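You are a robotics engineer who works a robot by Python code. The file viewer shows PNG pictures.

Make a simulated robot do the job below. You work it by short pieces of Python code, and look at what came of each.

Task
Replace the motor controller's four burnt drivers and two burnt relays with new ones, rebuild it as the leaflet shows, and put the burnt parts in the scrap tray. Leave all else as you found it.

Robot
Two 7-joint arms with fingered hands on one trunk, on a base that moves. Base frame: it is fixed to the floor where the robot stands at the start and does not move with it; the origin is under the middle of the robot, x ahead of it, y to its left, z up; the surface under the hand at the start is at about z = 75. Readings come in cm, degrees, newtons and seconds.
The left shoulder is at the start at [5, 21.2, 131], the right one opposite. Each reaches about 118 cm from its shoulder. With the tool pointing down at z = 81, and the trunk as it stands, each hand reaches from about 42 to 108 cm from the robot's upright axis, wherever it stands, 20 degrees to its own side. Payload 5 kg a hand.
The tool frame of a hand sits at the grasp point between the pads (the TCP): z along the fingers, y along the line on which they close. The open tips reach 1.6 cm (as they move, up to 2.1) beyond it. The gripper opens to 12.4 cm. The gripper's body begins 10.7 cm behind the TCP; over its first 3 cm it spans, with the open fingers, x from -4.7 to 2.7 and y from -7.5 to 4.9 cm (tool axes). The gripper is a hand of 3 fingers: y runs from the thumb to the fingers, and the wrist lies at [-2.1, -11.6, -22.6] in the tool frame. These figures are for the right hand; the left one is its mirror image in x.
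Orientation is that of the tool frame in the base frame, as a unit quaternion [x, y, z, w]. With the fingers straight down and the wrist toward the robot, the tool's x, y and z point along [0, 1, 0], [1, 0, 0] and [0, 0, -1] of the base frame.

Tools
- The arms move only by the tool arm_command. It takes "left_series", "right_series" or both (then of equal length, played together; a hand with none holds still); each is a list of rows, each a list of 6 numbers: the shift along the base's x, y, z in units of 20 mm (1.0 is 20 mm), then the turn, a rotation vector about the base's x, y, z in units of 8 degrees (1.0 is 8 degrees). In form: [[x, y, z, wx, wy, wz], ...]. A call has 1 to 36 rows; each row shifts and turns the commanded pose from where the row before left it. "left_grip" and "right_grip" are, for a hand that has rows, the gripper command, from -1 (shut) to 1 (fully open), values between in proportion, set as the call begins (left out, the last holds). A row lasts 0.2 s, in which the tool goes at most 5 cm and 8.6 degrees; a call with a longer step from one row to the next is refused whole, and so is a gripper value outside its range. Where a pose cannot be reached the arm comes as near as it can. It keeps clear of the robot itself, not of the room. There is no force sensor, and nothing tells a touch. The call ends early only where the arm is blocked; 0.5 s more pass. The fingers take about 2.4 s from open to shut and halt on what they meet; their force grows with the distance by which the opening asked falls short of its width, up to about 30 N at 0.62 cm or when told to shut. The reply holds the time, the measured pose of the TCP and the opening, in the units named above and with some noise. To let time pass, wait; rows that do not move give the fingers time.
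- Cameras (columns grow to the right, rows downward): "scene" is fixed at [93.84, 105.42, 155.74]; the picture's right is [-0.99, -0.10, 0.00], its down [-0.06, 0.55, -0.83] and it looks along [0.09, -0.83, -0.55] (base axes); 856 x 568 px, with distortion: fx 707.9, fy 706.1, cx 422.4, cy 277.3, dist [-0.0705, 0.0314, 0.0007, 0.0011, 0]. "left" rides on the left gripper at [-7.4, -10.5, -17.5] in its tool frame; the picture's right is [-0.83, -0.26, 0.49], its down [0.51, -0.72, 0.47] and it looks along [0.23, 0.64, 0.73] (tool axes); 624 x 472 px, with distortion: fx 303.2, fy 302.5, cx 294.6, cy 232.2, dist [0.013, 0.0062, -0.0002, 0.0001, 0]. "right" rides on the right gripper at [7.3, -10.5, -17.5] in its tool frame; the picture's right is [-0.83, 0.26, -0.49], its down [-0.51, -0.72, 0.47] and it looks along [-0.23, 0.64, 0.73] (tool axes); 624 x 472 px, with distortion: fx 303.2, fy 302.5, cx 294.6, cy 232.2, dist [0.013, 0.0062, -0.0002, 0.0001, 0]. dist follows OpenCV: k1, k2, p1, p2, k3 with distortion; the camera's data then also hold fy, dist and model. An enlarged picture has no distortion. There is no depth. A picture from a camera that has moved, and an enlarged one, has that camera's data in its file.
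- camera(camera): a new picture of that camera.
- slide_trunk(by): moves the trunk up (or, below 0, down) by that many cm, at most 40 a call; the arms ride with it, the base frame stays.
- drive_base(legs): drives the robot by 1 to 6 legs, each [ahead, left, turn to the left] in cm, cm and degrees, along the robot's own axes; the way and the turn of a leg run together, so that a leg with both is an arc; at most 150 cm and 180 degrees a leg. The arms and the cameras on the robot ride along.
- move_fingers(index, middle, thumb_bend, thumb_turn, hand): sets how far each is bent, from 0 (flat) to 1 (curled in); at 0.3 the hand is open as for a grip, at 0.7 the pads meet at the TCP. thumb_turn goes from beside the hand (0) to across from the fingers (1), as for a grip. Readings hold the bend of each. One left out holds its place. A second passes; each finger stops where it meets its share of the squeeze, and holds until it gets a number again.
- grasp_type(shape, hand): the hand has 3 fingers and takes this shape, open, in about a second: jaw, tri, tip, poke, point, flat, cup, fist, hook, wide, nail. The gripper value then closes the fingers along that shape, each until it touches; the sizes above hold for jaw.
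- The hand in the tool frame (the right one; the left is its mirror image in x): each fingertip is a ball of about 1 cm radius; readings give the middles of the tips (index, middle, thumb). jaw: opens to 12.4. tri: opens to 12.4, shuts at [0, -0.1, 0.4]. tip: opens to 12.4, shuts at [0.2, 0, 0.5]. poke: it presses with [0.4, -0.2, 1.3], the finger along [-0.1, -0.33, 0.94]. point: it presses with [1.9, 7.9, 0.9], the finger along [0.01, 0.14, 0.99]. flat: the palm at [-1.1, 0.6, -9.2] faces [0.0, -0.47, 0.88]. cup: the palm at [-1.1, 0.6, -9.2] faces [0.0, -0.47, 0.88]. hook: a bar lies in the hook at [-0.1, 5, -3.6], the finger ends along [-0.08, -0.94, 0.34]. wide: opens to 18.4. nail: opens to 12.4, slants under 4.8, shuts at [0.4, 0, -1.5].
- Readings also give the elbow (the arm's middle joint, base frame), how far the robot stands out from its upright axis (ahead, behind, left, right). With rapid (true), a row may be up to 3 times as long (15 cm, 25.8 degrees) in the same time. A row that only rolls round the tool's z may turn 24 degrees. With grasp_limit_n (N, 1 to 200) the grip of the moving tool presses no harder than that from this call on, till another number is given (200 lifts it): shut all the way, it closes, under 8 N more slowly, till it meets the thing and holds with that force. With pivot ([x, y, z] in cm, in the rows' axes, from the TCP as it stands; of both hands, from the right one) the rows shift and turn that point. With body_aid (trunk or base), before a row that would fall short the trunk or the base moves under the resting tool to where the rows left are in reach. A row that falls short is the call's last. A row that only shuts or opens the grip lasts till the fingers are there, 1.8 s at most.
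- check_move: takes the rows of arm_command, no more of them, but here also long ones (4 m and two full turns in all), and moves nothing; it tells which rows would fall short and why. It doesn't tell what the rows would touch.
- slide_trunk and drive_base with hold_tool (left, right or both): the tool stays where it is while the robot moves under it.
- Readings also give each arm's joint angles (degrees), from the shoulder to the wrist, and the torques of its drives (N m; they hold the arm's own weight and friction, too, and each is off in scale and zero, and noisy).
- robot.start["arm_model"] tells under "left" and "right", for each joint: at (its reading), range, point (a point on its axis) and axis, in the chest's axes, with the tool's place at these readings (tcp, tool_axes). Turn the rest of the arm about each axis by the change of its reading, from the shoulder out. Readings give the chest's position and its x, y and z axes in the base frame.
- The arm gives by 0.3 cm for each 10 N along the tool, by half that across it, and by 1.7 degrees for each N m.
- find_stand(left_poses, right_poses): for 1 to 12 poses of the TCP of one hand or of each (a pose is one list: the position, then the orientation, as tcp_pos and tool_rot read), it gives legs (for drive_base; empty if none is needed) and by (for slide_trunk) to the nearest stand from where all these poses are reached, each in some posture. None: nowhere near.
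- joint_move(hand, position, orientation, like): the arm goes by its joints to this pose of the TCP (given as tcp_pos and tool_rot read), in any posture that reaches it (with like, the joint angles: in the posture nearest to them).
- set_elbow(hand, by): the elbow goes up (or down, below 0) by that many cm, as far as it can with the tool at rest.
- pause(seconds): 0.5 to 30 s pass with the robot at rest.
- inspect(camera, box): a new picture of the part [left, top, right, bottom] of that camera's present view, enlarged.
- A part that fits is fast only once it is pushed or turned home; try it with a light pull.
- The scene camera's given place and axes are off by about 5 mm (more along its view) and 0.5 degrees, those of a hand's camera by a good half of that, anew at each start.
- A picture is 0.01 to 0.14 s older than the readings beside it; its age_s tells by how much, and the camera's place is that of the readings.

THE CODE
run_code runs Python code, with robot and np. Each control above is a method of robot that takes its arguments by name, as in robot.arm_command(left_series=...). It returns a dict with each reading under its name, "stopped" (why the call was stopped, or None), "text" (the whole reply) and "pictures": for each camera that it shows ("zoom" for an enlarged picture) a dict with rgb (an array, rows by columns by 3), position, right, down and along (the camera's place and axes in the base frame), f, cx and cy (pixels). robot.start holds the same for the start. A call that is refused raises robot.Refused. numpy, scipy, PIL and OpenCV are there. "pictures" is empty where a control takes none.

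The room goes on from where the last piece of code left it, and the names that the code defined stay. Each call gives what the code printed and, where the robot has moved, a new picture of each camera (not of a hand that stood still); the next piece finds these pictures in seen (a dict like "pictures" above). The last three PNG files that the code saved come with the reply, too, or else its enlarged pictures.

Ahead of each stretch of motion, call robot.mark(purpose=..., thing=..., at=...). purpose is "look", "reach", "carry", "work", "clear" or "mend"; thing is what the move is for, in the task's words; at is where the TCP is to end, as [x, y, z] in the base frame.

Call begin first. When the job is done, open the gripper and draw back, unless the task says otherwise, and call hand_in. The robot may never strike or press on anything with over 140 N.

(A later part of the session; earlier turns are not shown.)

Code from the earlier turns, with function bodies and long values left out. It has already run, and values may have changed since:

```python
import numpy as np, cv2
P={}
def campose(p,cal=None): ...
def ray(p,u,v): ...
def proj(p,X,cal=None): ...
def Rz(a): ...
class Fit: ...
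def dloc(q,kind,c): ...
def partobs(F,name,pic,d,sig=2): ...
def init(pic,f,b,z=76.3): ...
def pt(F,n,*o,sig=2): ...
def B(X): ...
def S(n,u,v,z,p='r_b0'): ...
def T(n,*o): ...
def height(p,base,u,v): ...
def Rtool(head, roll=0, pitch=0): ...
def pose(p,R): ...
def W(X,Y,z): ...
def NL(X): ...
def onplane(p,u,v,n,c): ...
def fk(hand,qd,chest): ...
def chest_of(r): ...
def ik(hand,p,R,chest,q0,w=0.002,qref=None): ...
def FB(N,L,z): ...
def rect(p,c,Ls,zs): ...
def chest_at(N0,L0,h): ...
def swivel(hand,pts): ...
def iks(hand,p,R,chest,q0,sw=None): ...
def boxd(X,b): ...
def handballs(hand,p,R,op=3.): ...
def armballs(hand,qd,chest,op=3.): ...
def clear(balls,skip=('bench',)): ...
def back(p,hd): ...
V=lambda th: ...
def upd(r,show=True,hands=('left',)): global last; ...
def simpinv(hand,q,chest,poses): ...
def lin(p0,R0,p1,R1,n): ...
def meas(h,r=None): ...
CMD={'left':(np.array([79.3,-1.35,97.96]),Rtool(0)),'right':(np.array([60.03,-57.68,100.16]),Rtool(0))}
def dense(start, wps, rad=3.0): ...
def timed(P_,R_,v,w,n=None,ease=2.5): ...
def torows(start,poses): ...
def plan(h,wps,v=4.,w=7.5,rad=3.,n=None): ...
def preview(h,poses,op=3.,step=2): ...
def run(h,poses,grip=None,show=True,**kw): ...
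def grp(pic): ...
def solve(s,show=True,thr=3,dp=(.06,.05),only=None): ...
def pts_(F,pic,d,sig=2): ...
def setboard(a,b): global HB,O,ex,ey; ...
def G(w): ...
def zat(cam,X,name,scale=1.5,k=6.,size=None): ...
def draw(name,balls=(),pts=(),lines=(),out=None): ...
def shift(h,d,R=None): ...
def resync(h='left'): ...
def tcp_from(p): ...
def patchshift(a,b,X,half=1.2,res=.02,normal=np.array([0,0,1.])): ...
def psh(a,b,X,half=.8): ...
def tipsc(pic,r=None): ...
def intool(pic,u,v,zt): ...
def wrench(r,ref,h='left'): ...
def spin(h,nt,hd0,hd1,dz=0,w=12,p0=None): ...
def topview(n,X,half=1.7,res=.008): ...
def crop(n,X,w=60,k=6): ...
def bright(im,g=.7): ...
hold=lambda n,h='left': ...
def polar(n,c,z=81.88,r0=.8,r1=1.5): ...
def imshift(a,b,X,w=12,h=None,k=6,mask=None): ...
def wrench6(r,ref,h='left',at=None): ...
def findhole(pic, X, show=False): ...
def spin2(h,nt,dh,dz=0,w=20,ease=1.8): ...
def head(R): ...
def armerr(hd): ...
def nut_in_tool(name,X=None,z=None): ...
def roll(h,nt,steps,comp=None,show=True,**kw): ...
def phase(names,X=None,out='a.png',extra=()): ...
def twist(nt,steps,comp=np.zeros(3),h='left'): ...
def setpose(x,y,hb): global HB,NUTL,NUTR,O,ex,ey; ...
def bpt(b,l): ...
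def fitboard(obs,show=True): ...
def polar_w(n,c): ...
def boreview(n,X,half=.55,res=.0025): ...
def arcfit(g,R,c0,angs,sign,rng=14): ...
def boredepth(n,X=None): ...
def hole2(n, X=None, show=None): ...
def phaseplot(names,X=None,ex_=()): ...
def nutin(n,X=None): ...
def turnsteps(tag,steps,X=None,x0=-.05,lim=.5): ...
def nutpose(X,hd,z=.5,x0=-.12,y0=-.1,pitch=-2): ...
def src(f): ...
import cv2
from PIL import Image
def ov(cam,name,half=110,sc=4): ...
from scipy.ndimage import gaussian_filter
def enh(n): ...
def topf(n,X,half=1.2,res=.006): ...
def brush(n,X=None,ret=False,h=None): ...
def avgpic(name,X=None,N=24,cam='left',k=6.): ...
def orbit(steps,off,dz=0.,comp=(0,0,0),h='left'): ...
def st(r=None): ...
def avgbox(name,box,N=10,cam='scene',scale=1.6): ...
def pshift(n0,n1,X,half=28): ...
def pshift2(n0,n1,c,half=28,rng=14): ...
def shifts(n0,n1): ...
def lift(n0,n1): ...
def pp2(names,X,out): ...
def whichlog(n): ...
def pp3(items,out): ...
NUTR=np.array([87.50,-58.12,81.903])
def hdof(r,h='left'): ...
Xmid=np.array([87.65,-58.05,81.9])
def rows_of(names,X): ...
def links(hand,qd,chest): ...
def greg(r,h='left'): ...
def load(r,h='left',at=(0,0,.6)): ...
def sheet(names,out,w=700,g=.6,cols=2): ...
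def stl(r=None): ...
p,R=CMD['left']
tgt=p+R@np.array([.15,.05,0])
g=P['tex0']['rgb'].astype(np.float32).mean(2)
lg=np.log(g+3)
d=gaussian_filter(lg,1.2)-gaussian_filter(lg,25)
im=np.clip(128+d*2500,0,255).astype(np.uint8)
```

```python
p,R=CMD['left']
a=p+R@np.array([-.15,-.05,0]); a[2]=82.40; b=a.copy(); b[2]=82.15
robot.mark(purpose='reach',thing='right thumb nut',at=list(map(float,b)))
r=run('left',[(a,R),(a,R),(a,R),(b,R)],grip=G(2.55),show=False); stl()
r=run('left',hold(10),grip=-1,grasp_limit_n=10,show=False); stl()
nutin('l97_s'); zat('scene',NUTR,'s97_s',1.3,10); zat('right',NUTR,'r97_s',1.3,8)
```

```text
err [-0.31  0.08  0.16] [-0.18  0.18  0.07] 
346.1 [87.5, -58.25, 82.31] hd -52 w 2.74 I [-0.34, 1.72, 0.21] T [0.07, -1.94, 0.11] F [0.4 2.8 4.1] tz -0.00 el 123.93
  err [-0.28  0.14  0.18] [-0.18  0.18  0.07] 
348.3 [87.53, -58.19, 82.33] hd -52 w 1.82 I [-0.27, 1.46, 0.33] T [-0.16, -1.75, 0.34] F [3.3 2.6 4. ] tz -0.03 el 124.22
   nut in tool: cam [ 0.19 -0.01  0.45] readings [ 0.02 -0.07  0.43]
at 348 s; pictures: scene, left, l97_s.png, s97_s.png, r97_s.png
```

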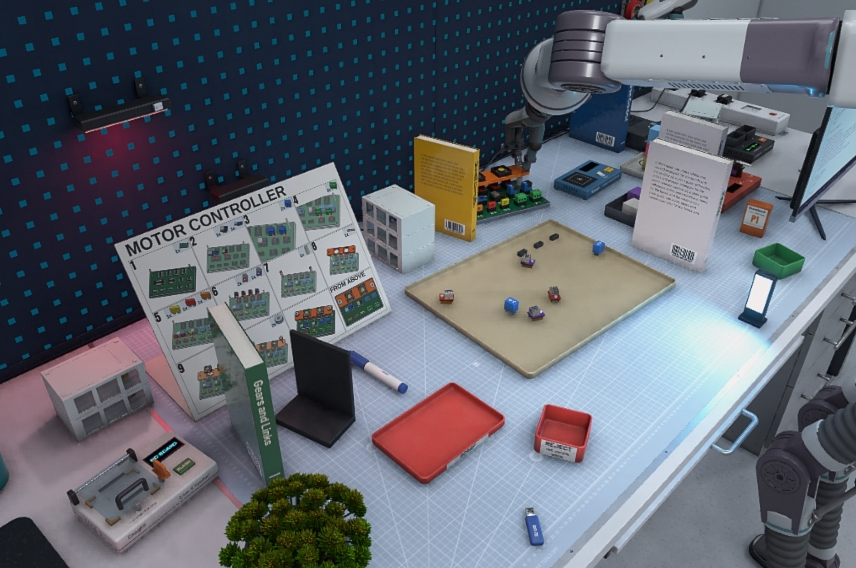

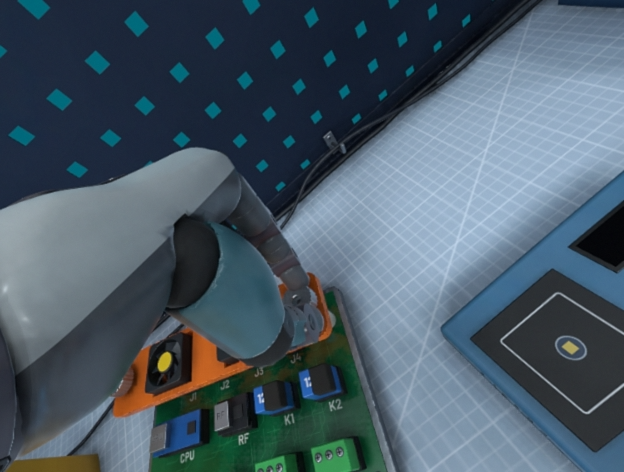

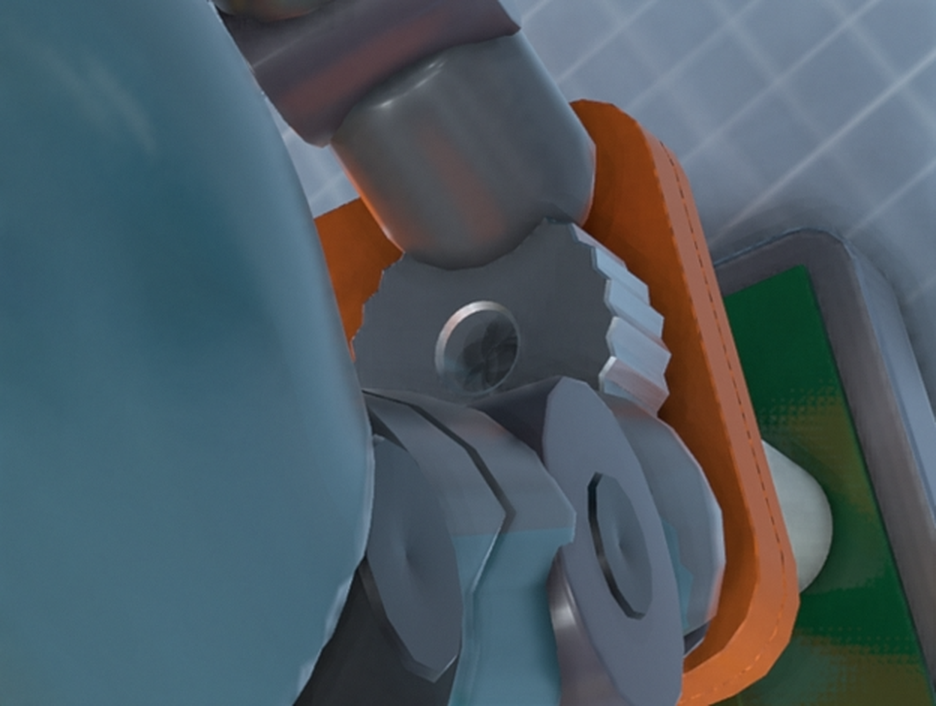

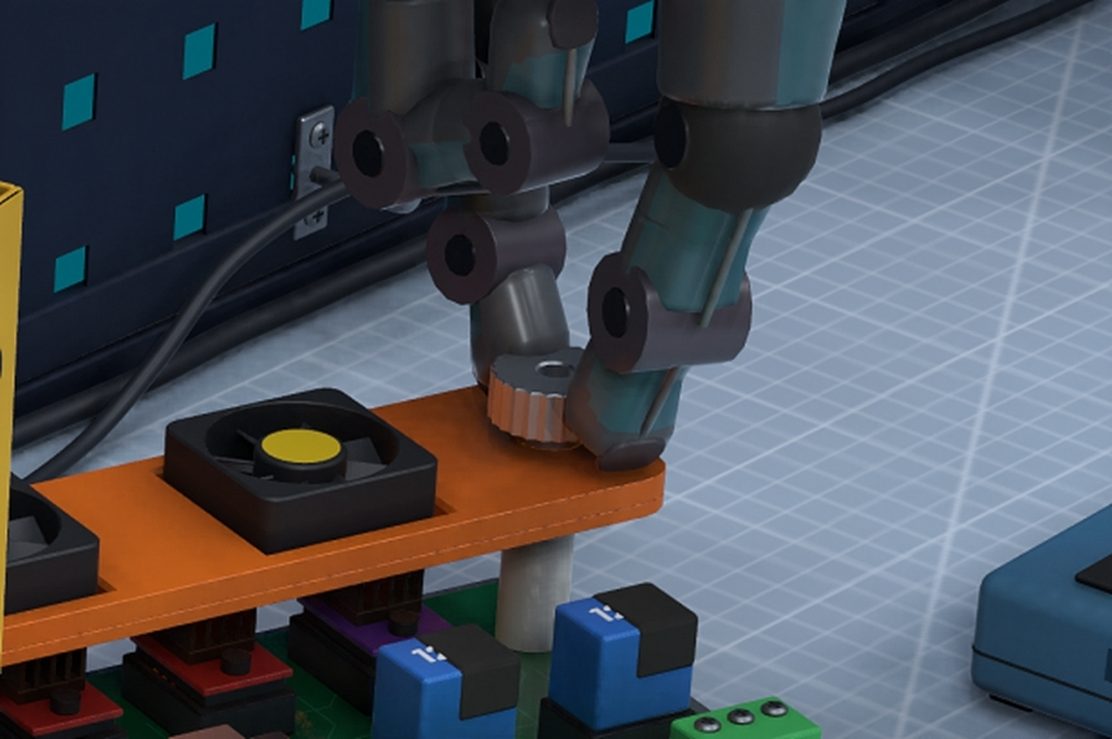

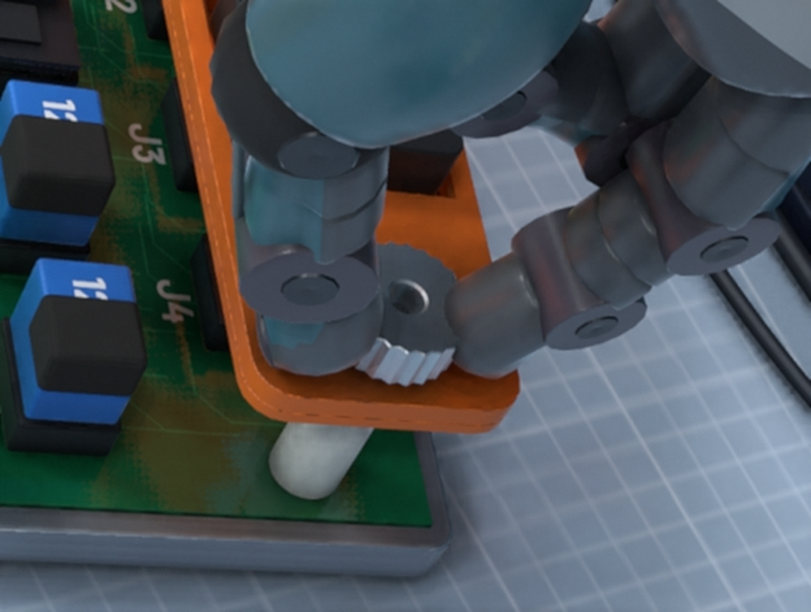

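```python
def tsteps(tag,steps,x0=-.12,X=None,dz=None,first=0.,gain=1.,side=False):
    corr=CMD['left'][1]@np.array([first,0,0])*[1,1,0]; names=[]
    for k,a in enumerate(steps):
        n=max(1,int(np.ceil(abs(a)/8.4))); r=run('left',orbit([a/n]*n,(x0,-.1),0 if dz is None else dz[k],corr),show=False); stl()
        names.append('%s_%d'%(tag,k)); t,t2=nutin(names[-1],X); x=(t[0]+t2[0])/2-x0
        if side: zat('scene',NUTR if X is None else X,'s'+names[-1][1:],1.3,10)
        corr=CMD['left'][1]@np.array([np.clip(gain*x,-.25,.25),0,0])*[1,1,0] if abs(x)>.08 else np.zeros(3)
        if abs(r['left_fingertips'][2][0])>.55 or abs(x)>.5 or t2[2]>.9: print('stop'); break
    return names
robot.mark(purpose='work',thing='right thumb nut',at=list(map(float,CMD['left'][0])))
nm=tsteps('l98',[5,5,5,5],first=.15)
Image.fromarray(rows_of(['l97_a','l97_s']+nm,NUTR)).save('a.png')
```

```text
err [-0.34  0.03  0.27] [-0.3   0.13 -0.18] 
349.0 [87.58, -58.2, 82.42] hd -47 w 1.82 I [-0.27, 1.46, 0.33] T [-0.14, -1.79, 0.24] F [4.3 2.3 5.5] tz 0.01 el 123.78
   nut in tool: cam [0.12 0.06 0.56] readings [-0.   -0.11  0.52]
  err [0.02 0.23 0.23] [-0.12 -0.3  -0.2 ] 
349.9 [88.07, -57.86, 82.38] hd -42 w 1.76 I [-0.31, 1.39, 0.39] T [0.08, -1.69, 0.3] F [-1.7  3.2  0.6] tz -0.12 el 123.73
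   nut in tool: cam [-0.59 -0.04  0.61] readings [-0.58 -0.25  0.47]
  err [0.08 0.44 0.09] [-0.1  -0.05 -0.02] 
350.5 [87.96, -57.83, 82.24] hd -37 w 1.59 I [-0.31, 1.39, 0.39] T [0.4, -1.53, 0.39] F [-4.9  1.4  1.8] tz 0.01 el 123.84
   nut in tool: cam [-0.48 -0.1   0.5 ] readings [-0.51 -0.19  0.34]
  err [0.24 0.58 0.13] [ 0.01 -0.26 -0.  ] 
351.3 [87.97, -57.87, 82.28] hd -32 w 1.06 I [-0.28, 1.29, 0.49] T [0.59, -1.53, 0.34] F [-11.1   0.8   6.7] tz -0.02 el 123.31
   nut in tool: cam [-0.5  -0.21  0.49] readings [-0.46 -0.27  0.37]
stop
at 351 s; pictures: scene, left, l98_2.png, l98_3.png, a.png
```

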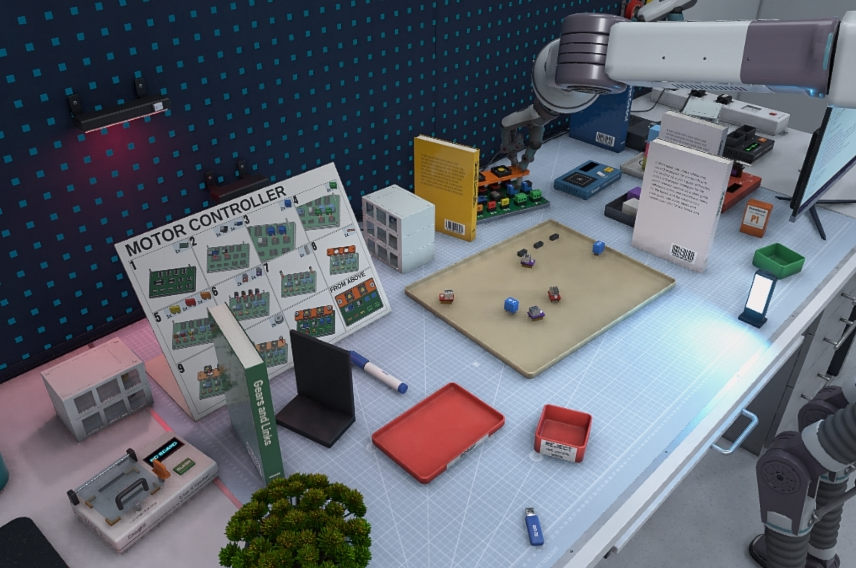

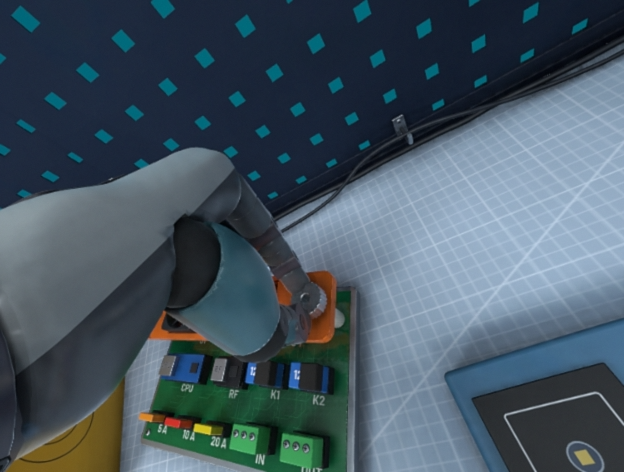

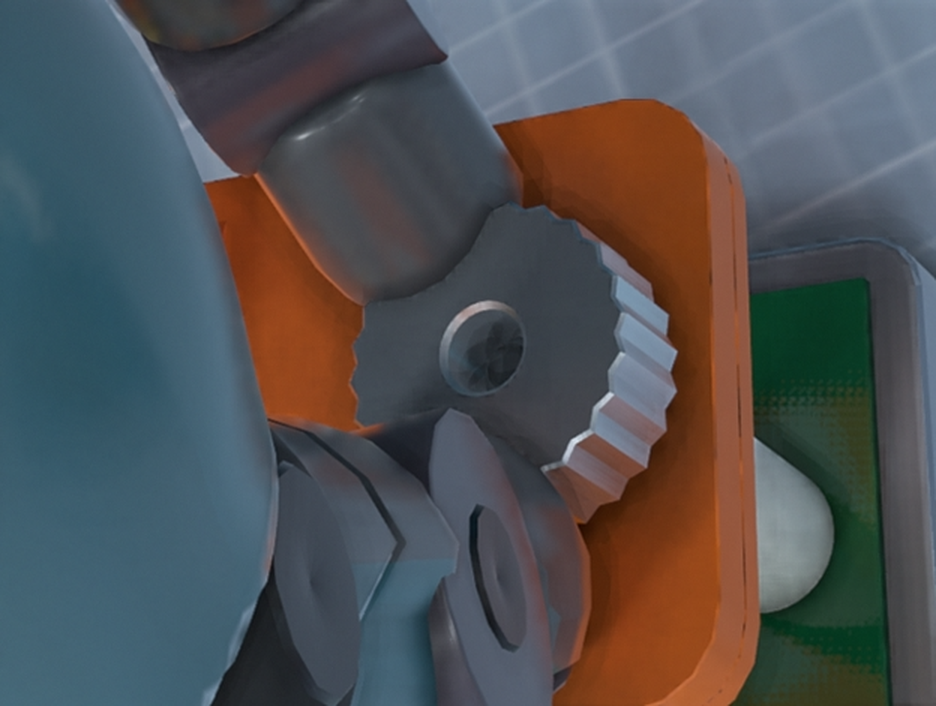

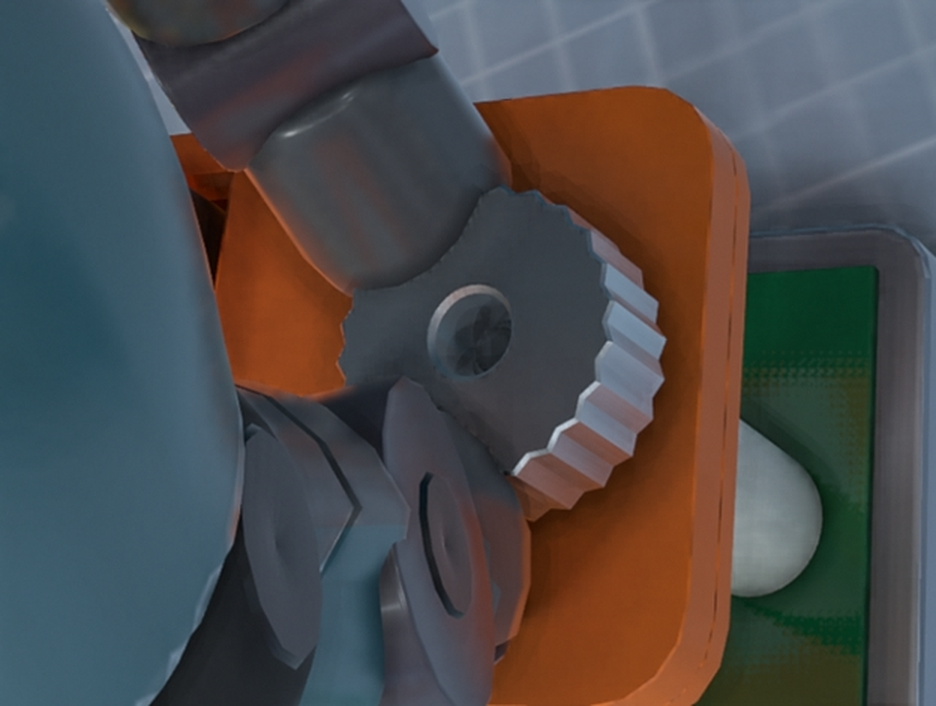

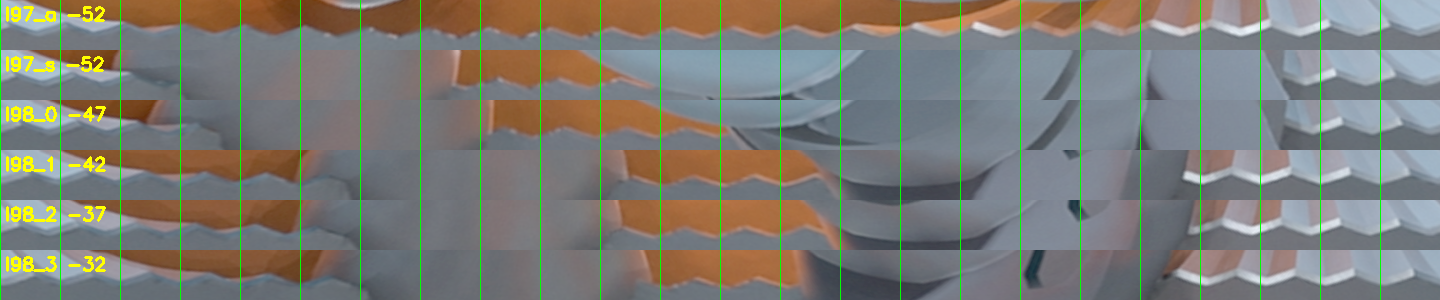

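```python
sheet(['l50_0','l50_1','l50_3','l50_5'],'a.png')
sheet(['l62_1','l62_3','l67_2','l67_3'],'b.png')
sheet(['l53_s','l53_0','l53_1','l53_2'],'c.png')
```

```text
at 351 s; pictures: a.png, b.png, c.png
```

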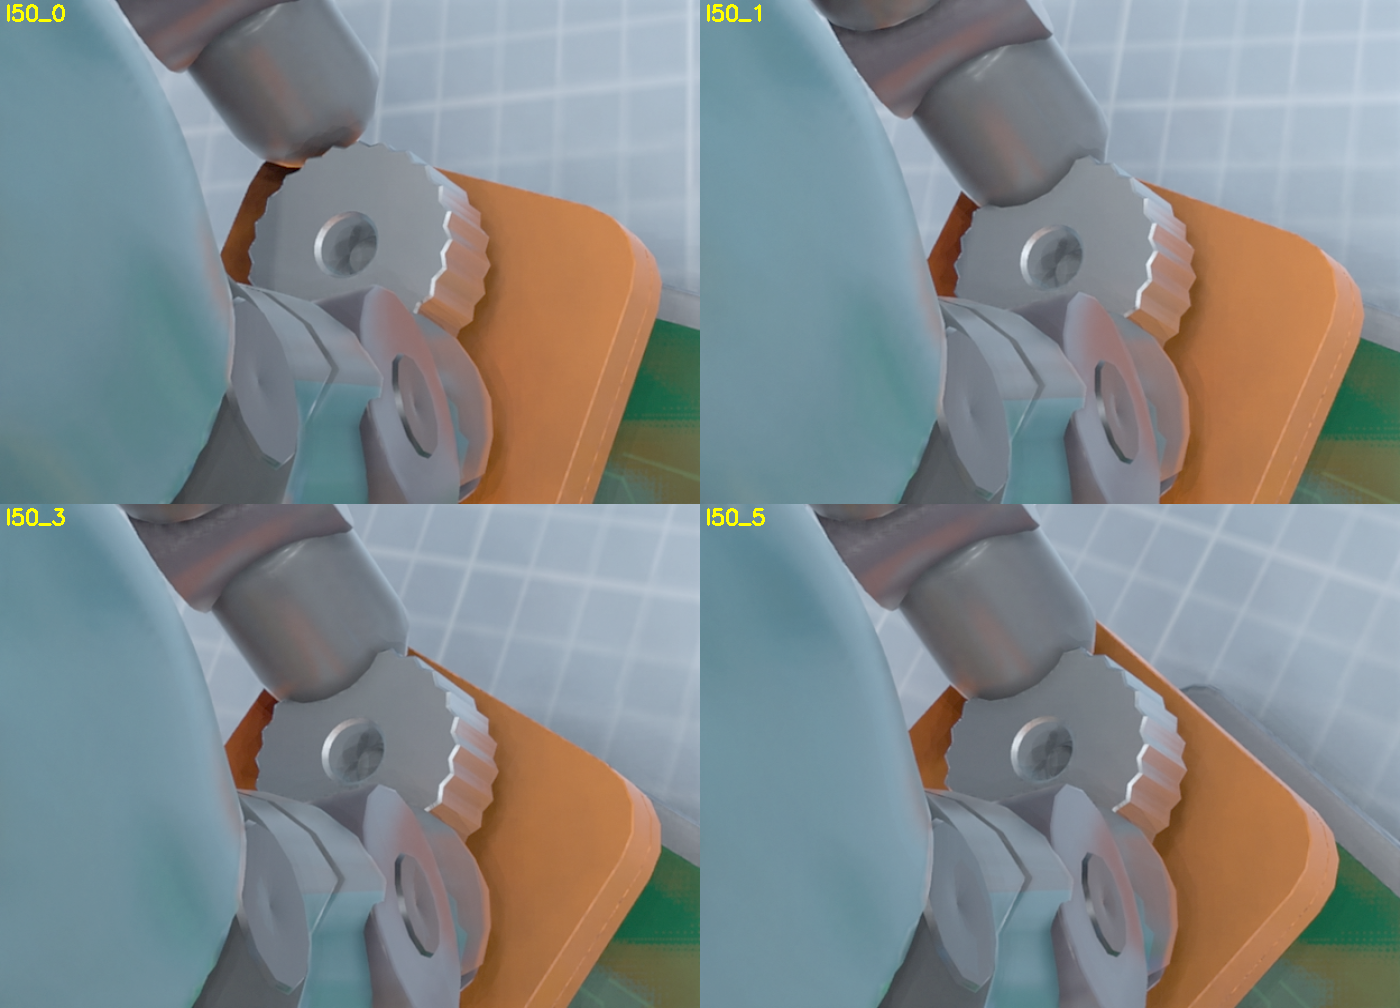

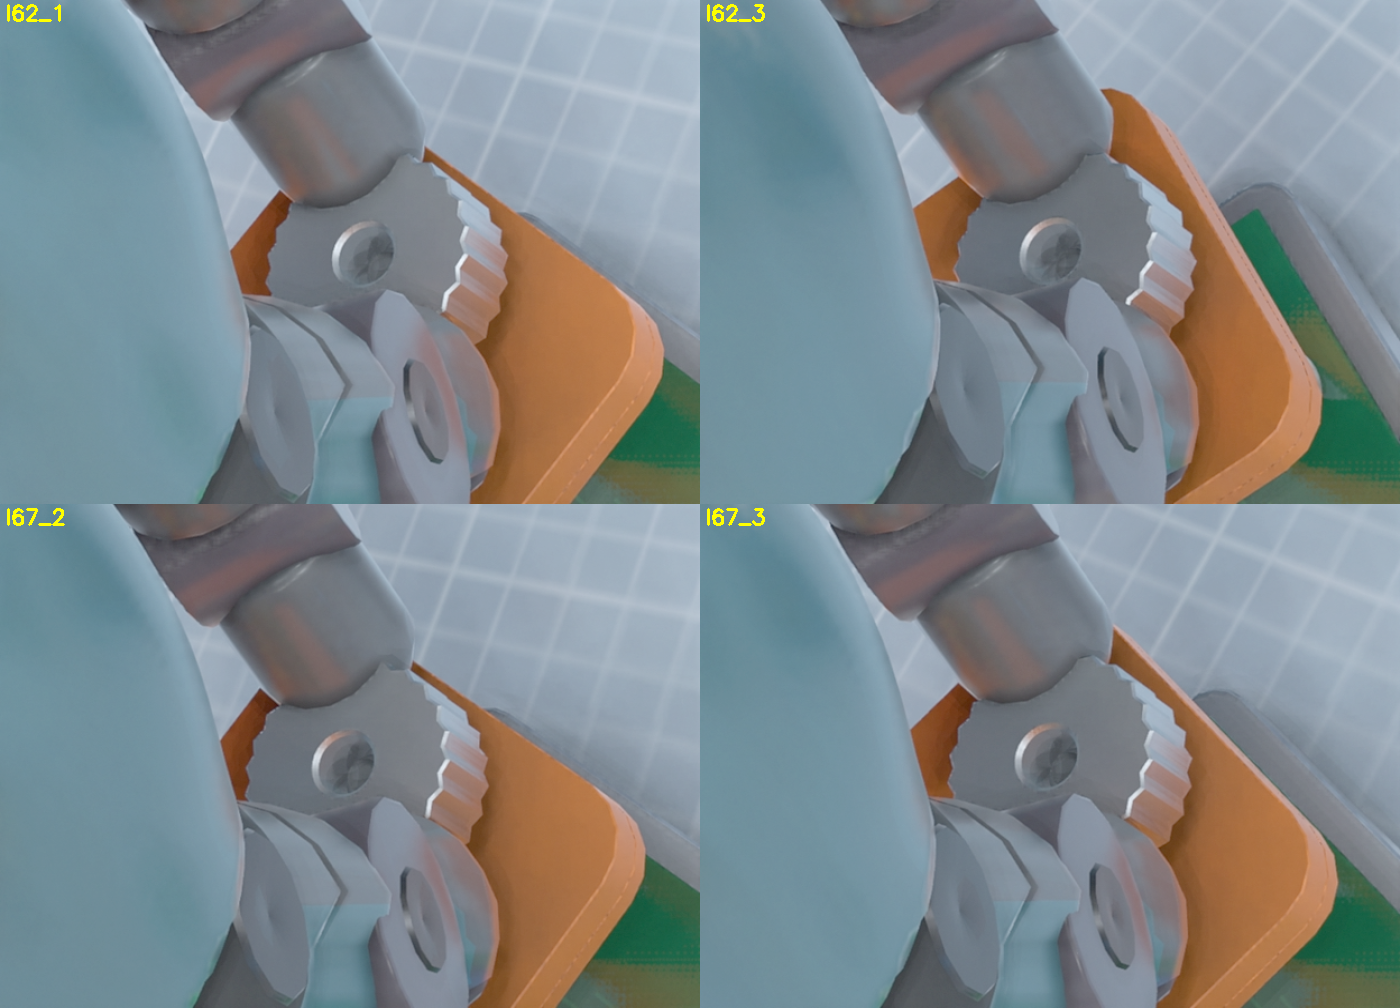

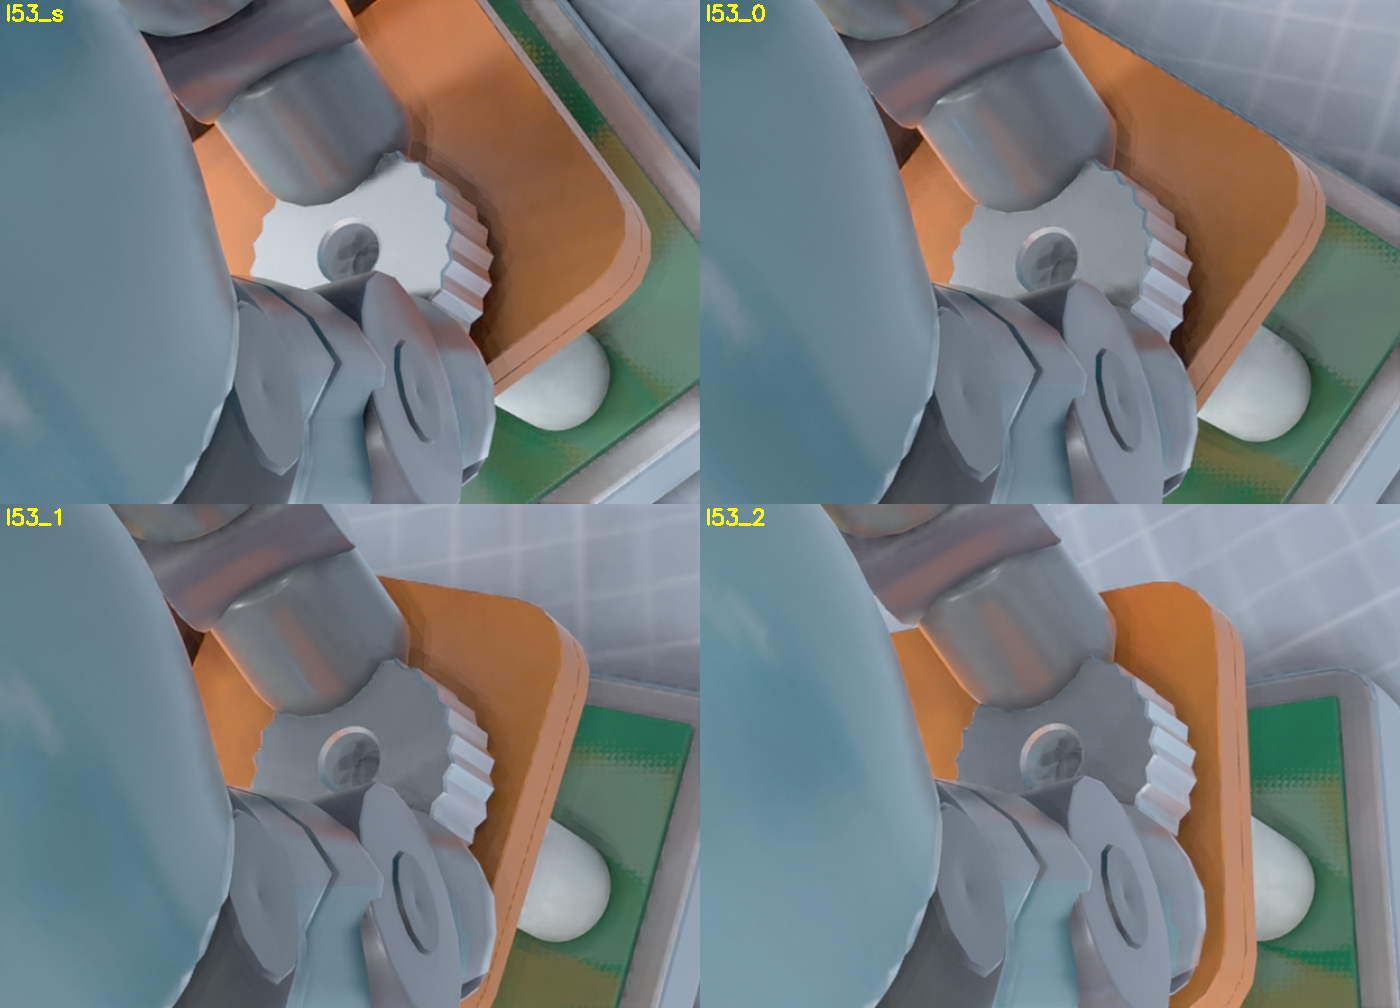

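```python
def borecrop(n,X,half=.5,res=.0042):
    h=hole2(n,X); pic=dict(P[n],scale=1); d=np.array(pic['position'])-h; u=np.array([d[0],d[1],0]); t=np.linalg.norm(u)/d[2]; u/=np.linalg.norm(u); v=np.array([-u[1],u[0],0])
    a=np.arange(-half,half,res); A_,B_=np.meshgrid(a,a); pts=h+A_.reshape(-1,1)*v+B_.reshape(-1,1)*u
    uv=proj(pic,pts).astype(np.float32); im=cv2.remap(pic['rgb'].astype(np.float32),uv[:,0].reshape(A_.shape),uv[:,1].reshape(A_.shape),cv2.INTER_CUBIC)
    g=gaussian_filter(np.log(im.mean(2)+5),2); m=(A_**2+B_**2)<.3**2; lo,hi=np.percentile(g[m],[1,97]); o=np.clip((g-lo)/(hi-lo)*220,0,255).astype(np.uint8); o=np.dstack([o]*3)
    cv2.putText(o,'%s t%.2f'%(n,t),(3,14),0,.45,(255,255,0),1); c=o.shape[0]//2
    for k in range(-4,5): cv2.line(o,(c-4,int(c+k*.1/res)),(c+4,int(c+k*.1/res)),(255,0,0),1)
    return o
A=[['l49_a','l50_1','l50_3','l50_5','l51_0','l51_1'],['l52_a','l53_s','l53_0','l53_1','l53_2','l53_3'],['l54_a','l62_1','l62_5','l62_7','l62_9','l62_11'],['l76_b','l76_0','l77_a','l78_a','l97_a','l98_3']]
Image.fromarray(np.vstack([np.hstack([borecrop(n,Xmid if j<3 else NUTR) for n in row]) for j,row in enumerate(A)])).save('a.png')
```

```text
at 351 s; pictures: a.png
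```

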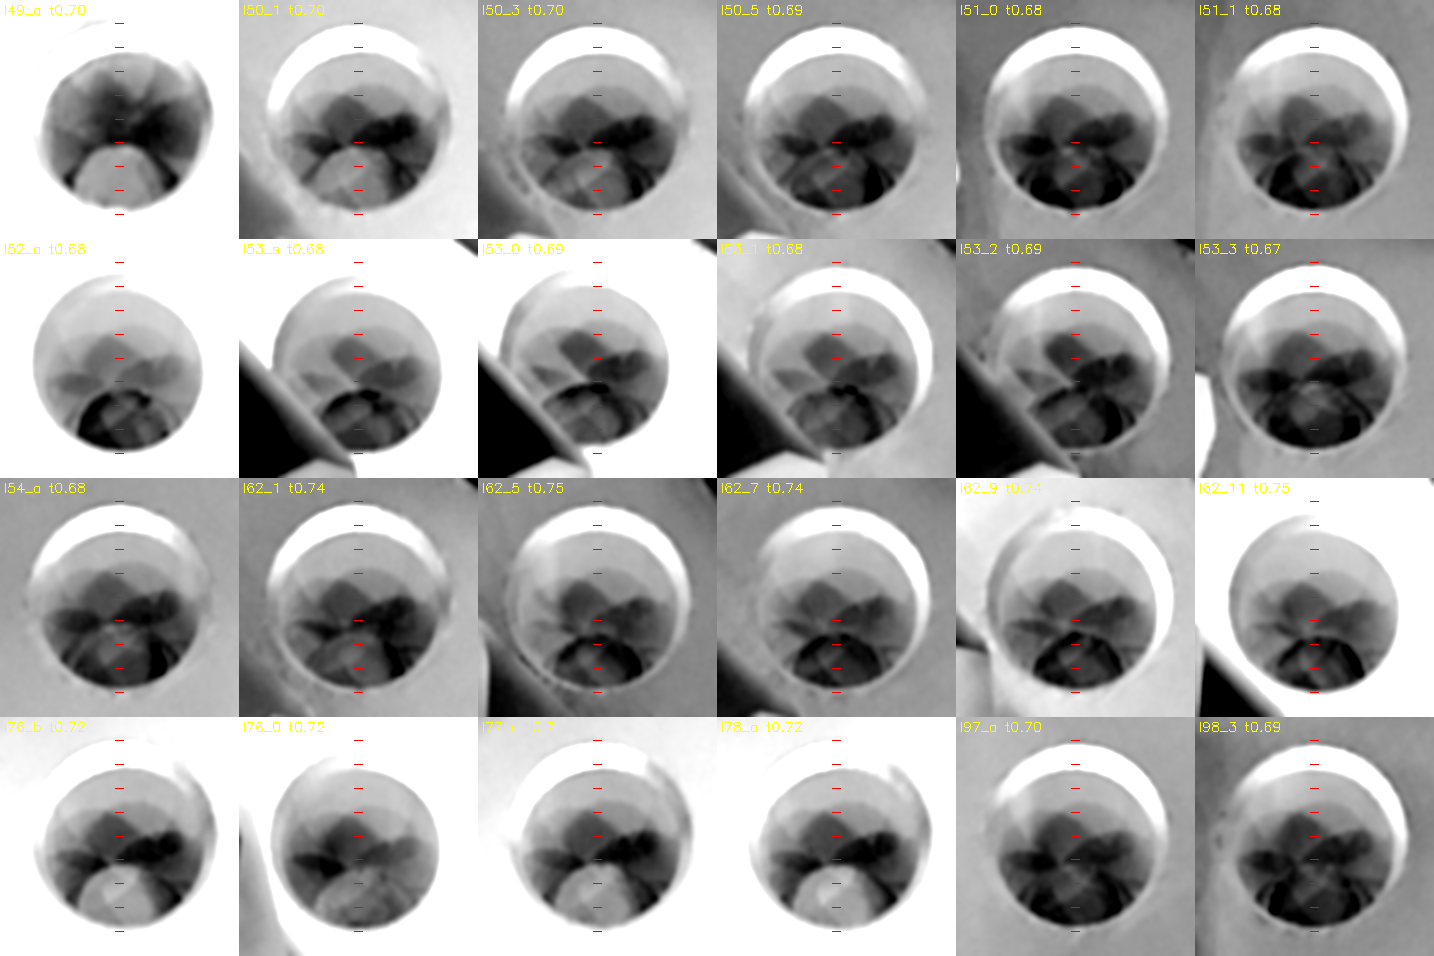

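```python
sheet(['r86_a','r86_s','l86_a','l86_s'],'a.png')
sheet(['r79_b','r79_c','l79_b','l79_c'],'b.png')
sheet(['l91_b','l91_c','l93_c','l94_d'],'c.png')
```

```text
at 351 s; pictures: a.png, b.png, c.png
```

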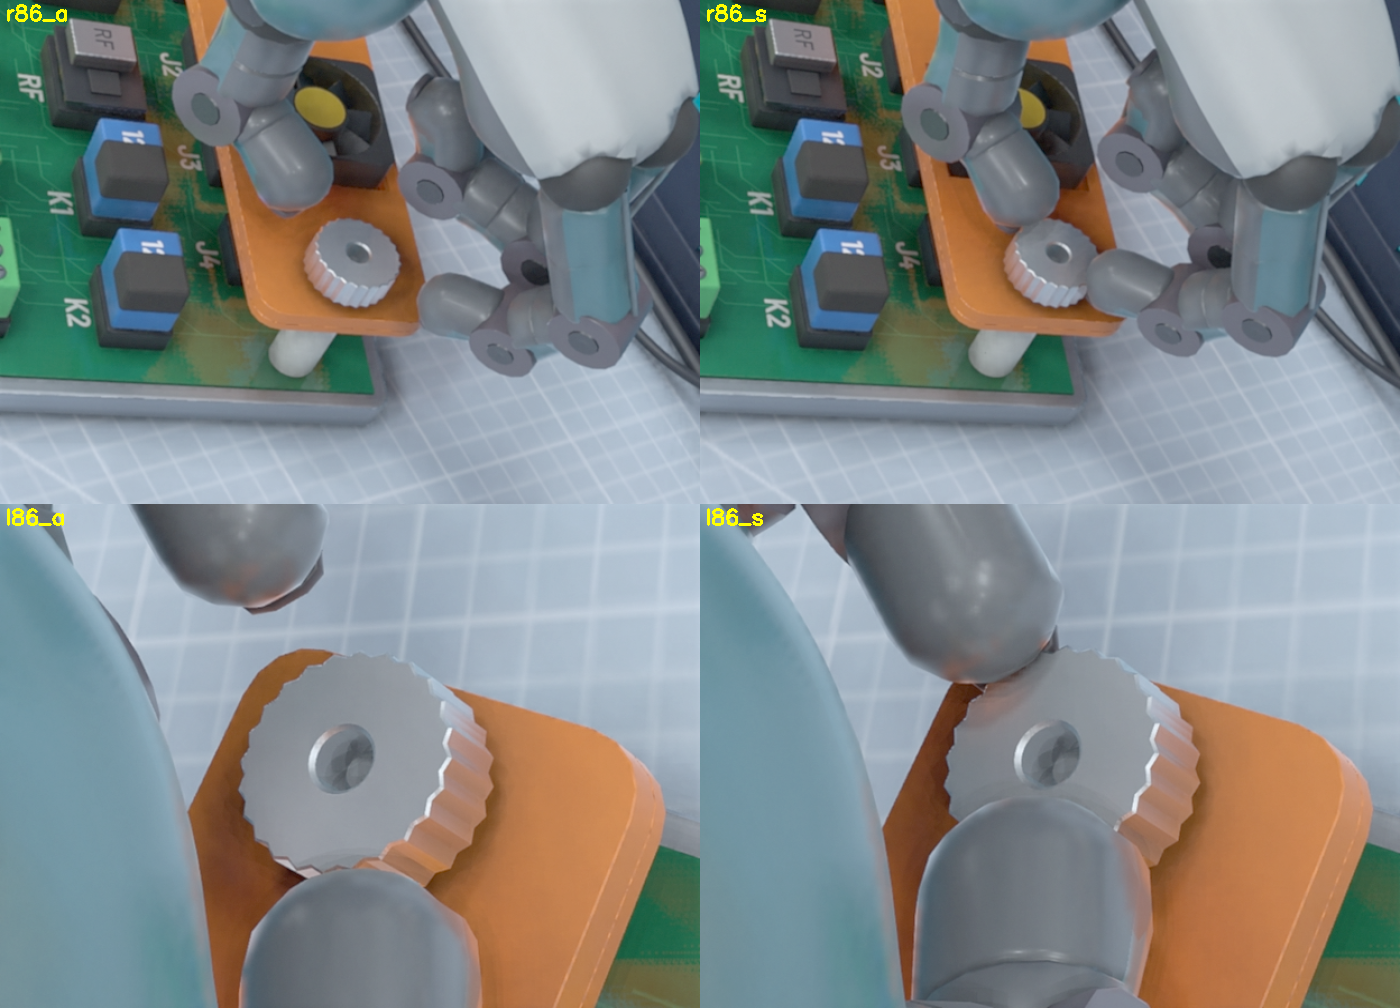

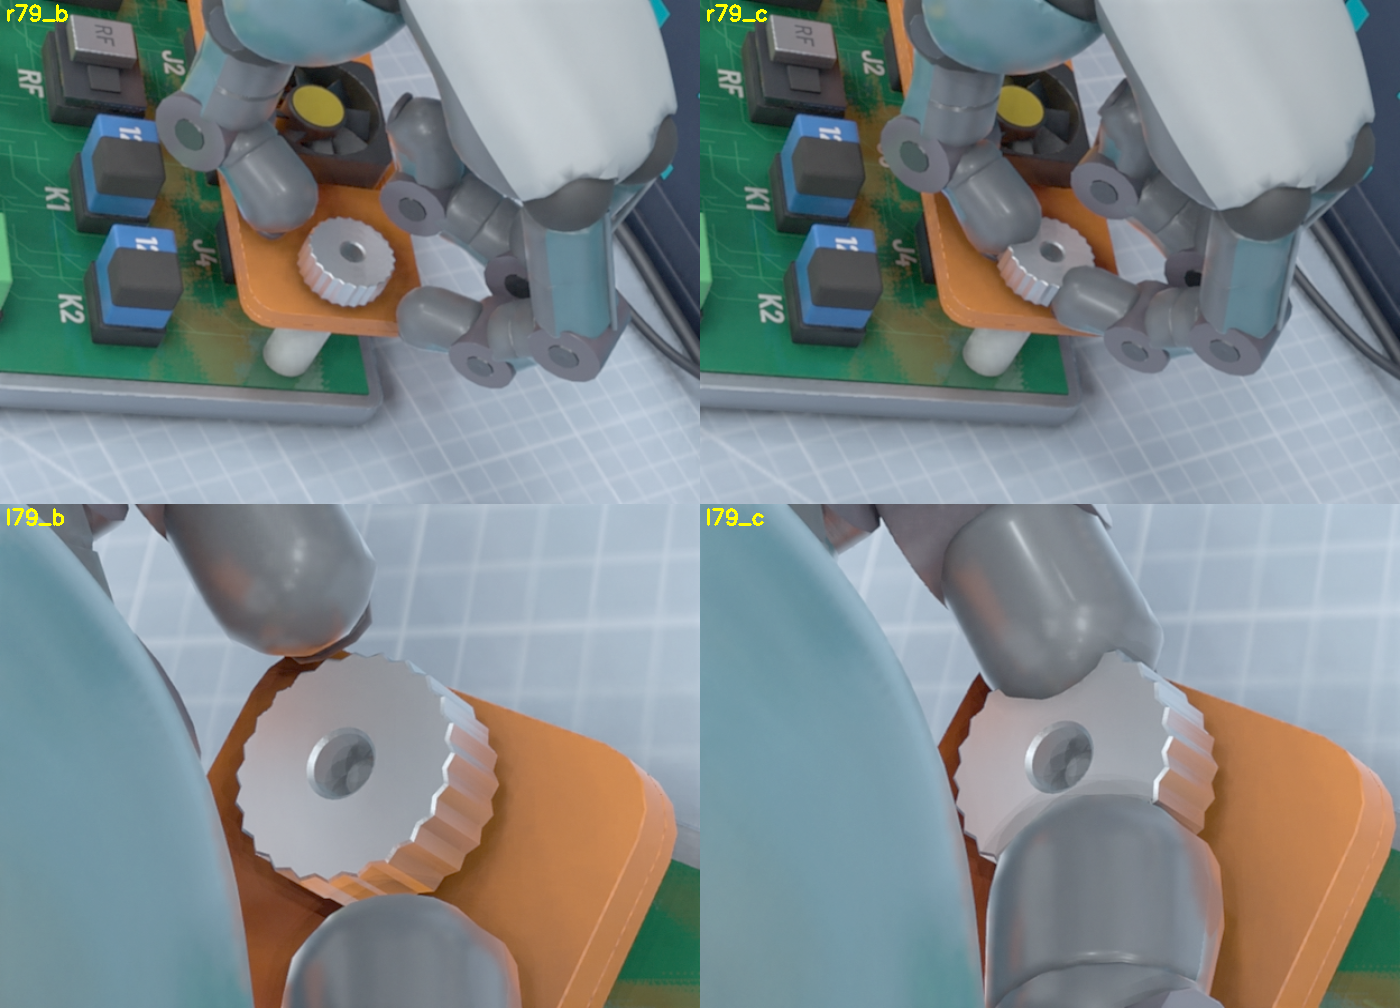

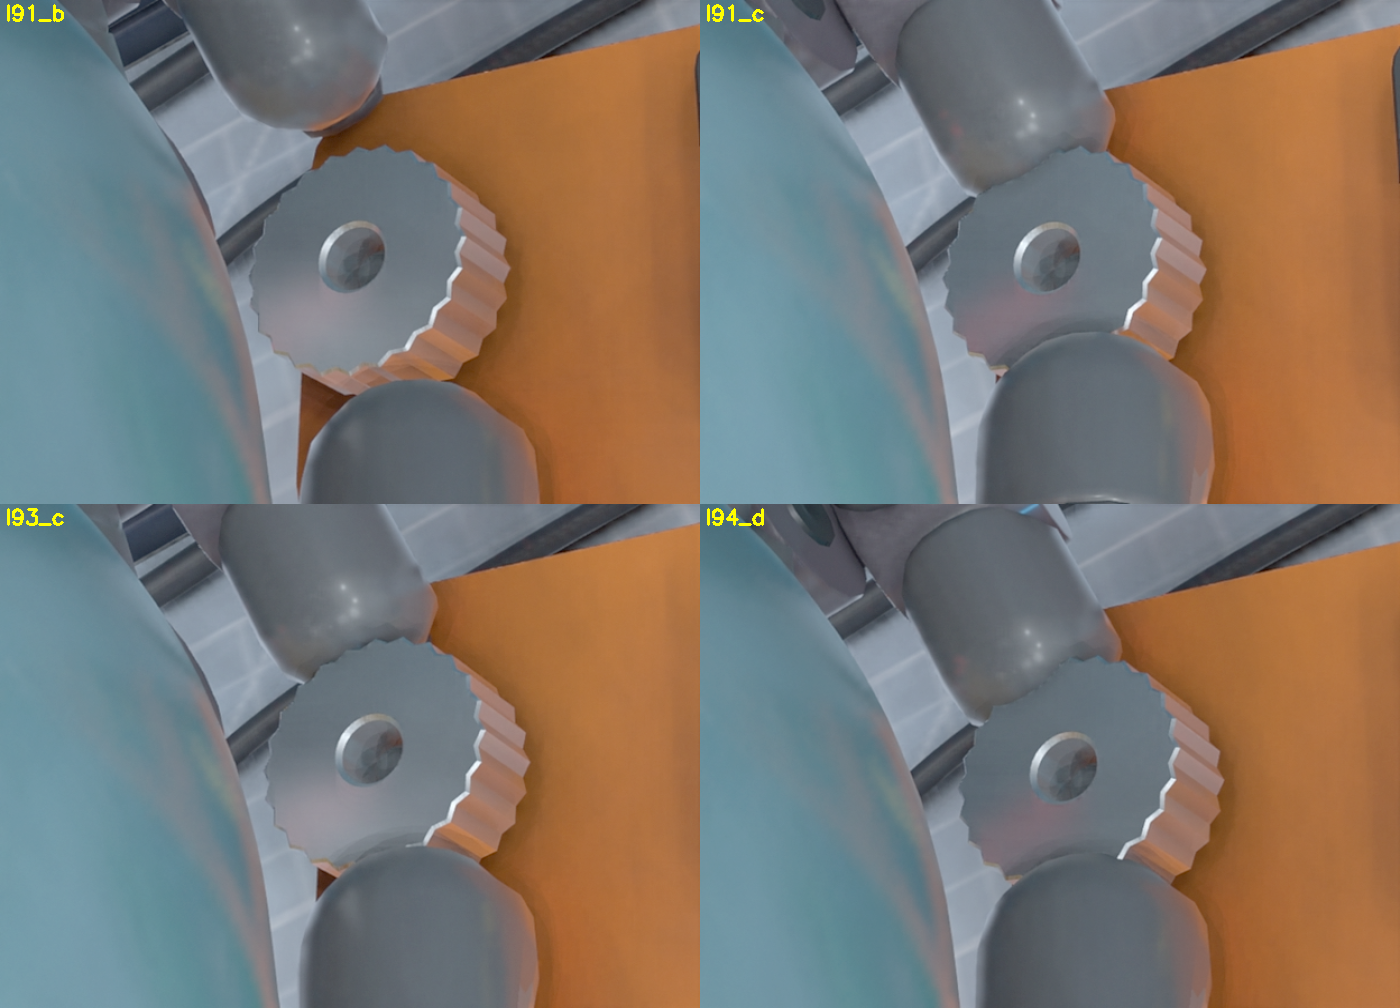

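```python
p,R=CMD['left']
r=run('left',[(p+R@np.array([.2,0,0]),R)],show=False); stl(); nutin('l99_0')
r=robot.pause(seconds=1.5); upd(r,False,('left',)); stl(); nutin('l99_1')
Image.fromarray(rows_of(['l98_3','l99_0','l99_1'],NUTR)).save('a.png')
```

```text
err [0.37 0.42 0.27] [ 0.01 -0.26 -0.26] 
352.1 [88.2, -57.86, 82.42] hd -32 w 1.09 I [-0.29, 1.3, 0.41] T [0.67, -1.38, 0.18] F [-9.8  1.   4.7] tz -0.03 el 123.38
   nut in tool: cam [-0.59 -0.26  0.48] readings [-0.59 -0.46  0.51]
353.6 [88.01, -57.71, 82.46] hd -32 w 1.1 I [-0.29, 1.3, 0.41] T [0.74, -1.22, 0.2] F [-9.  -1.4  2.7] tz 0.08 el 123.48
   nut in tool: cam [-0.63 -0.23  0.5 ] readings [-0.62 -0.22  0.56]
at 354 s; pictures: scene, l99_0.png, l99_1.png, a.png
```

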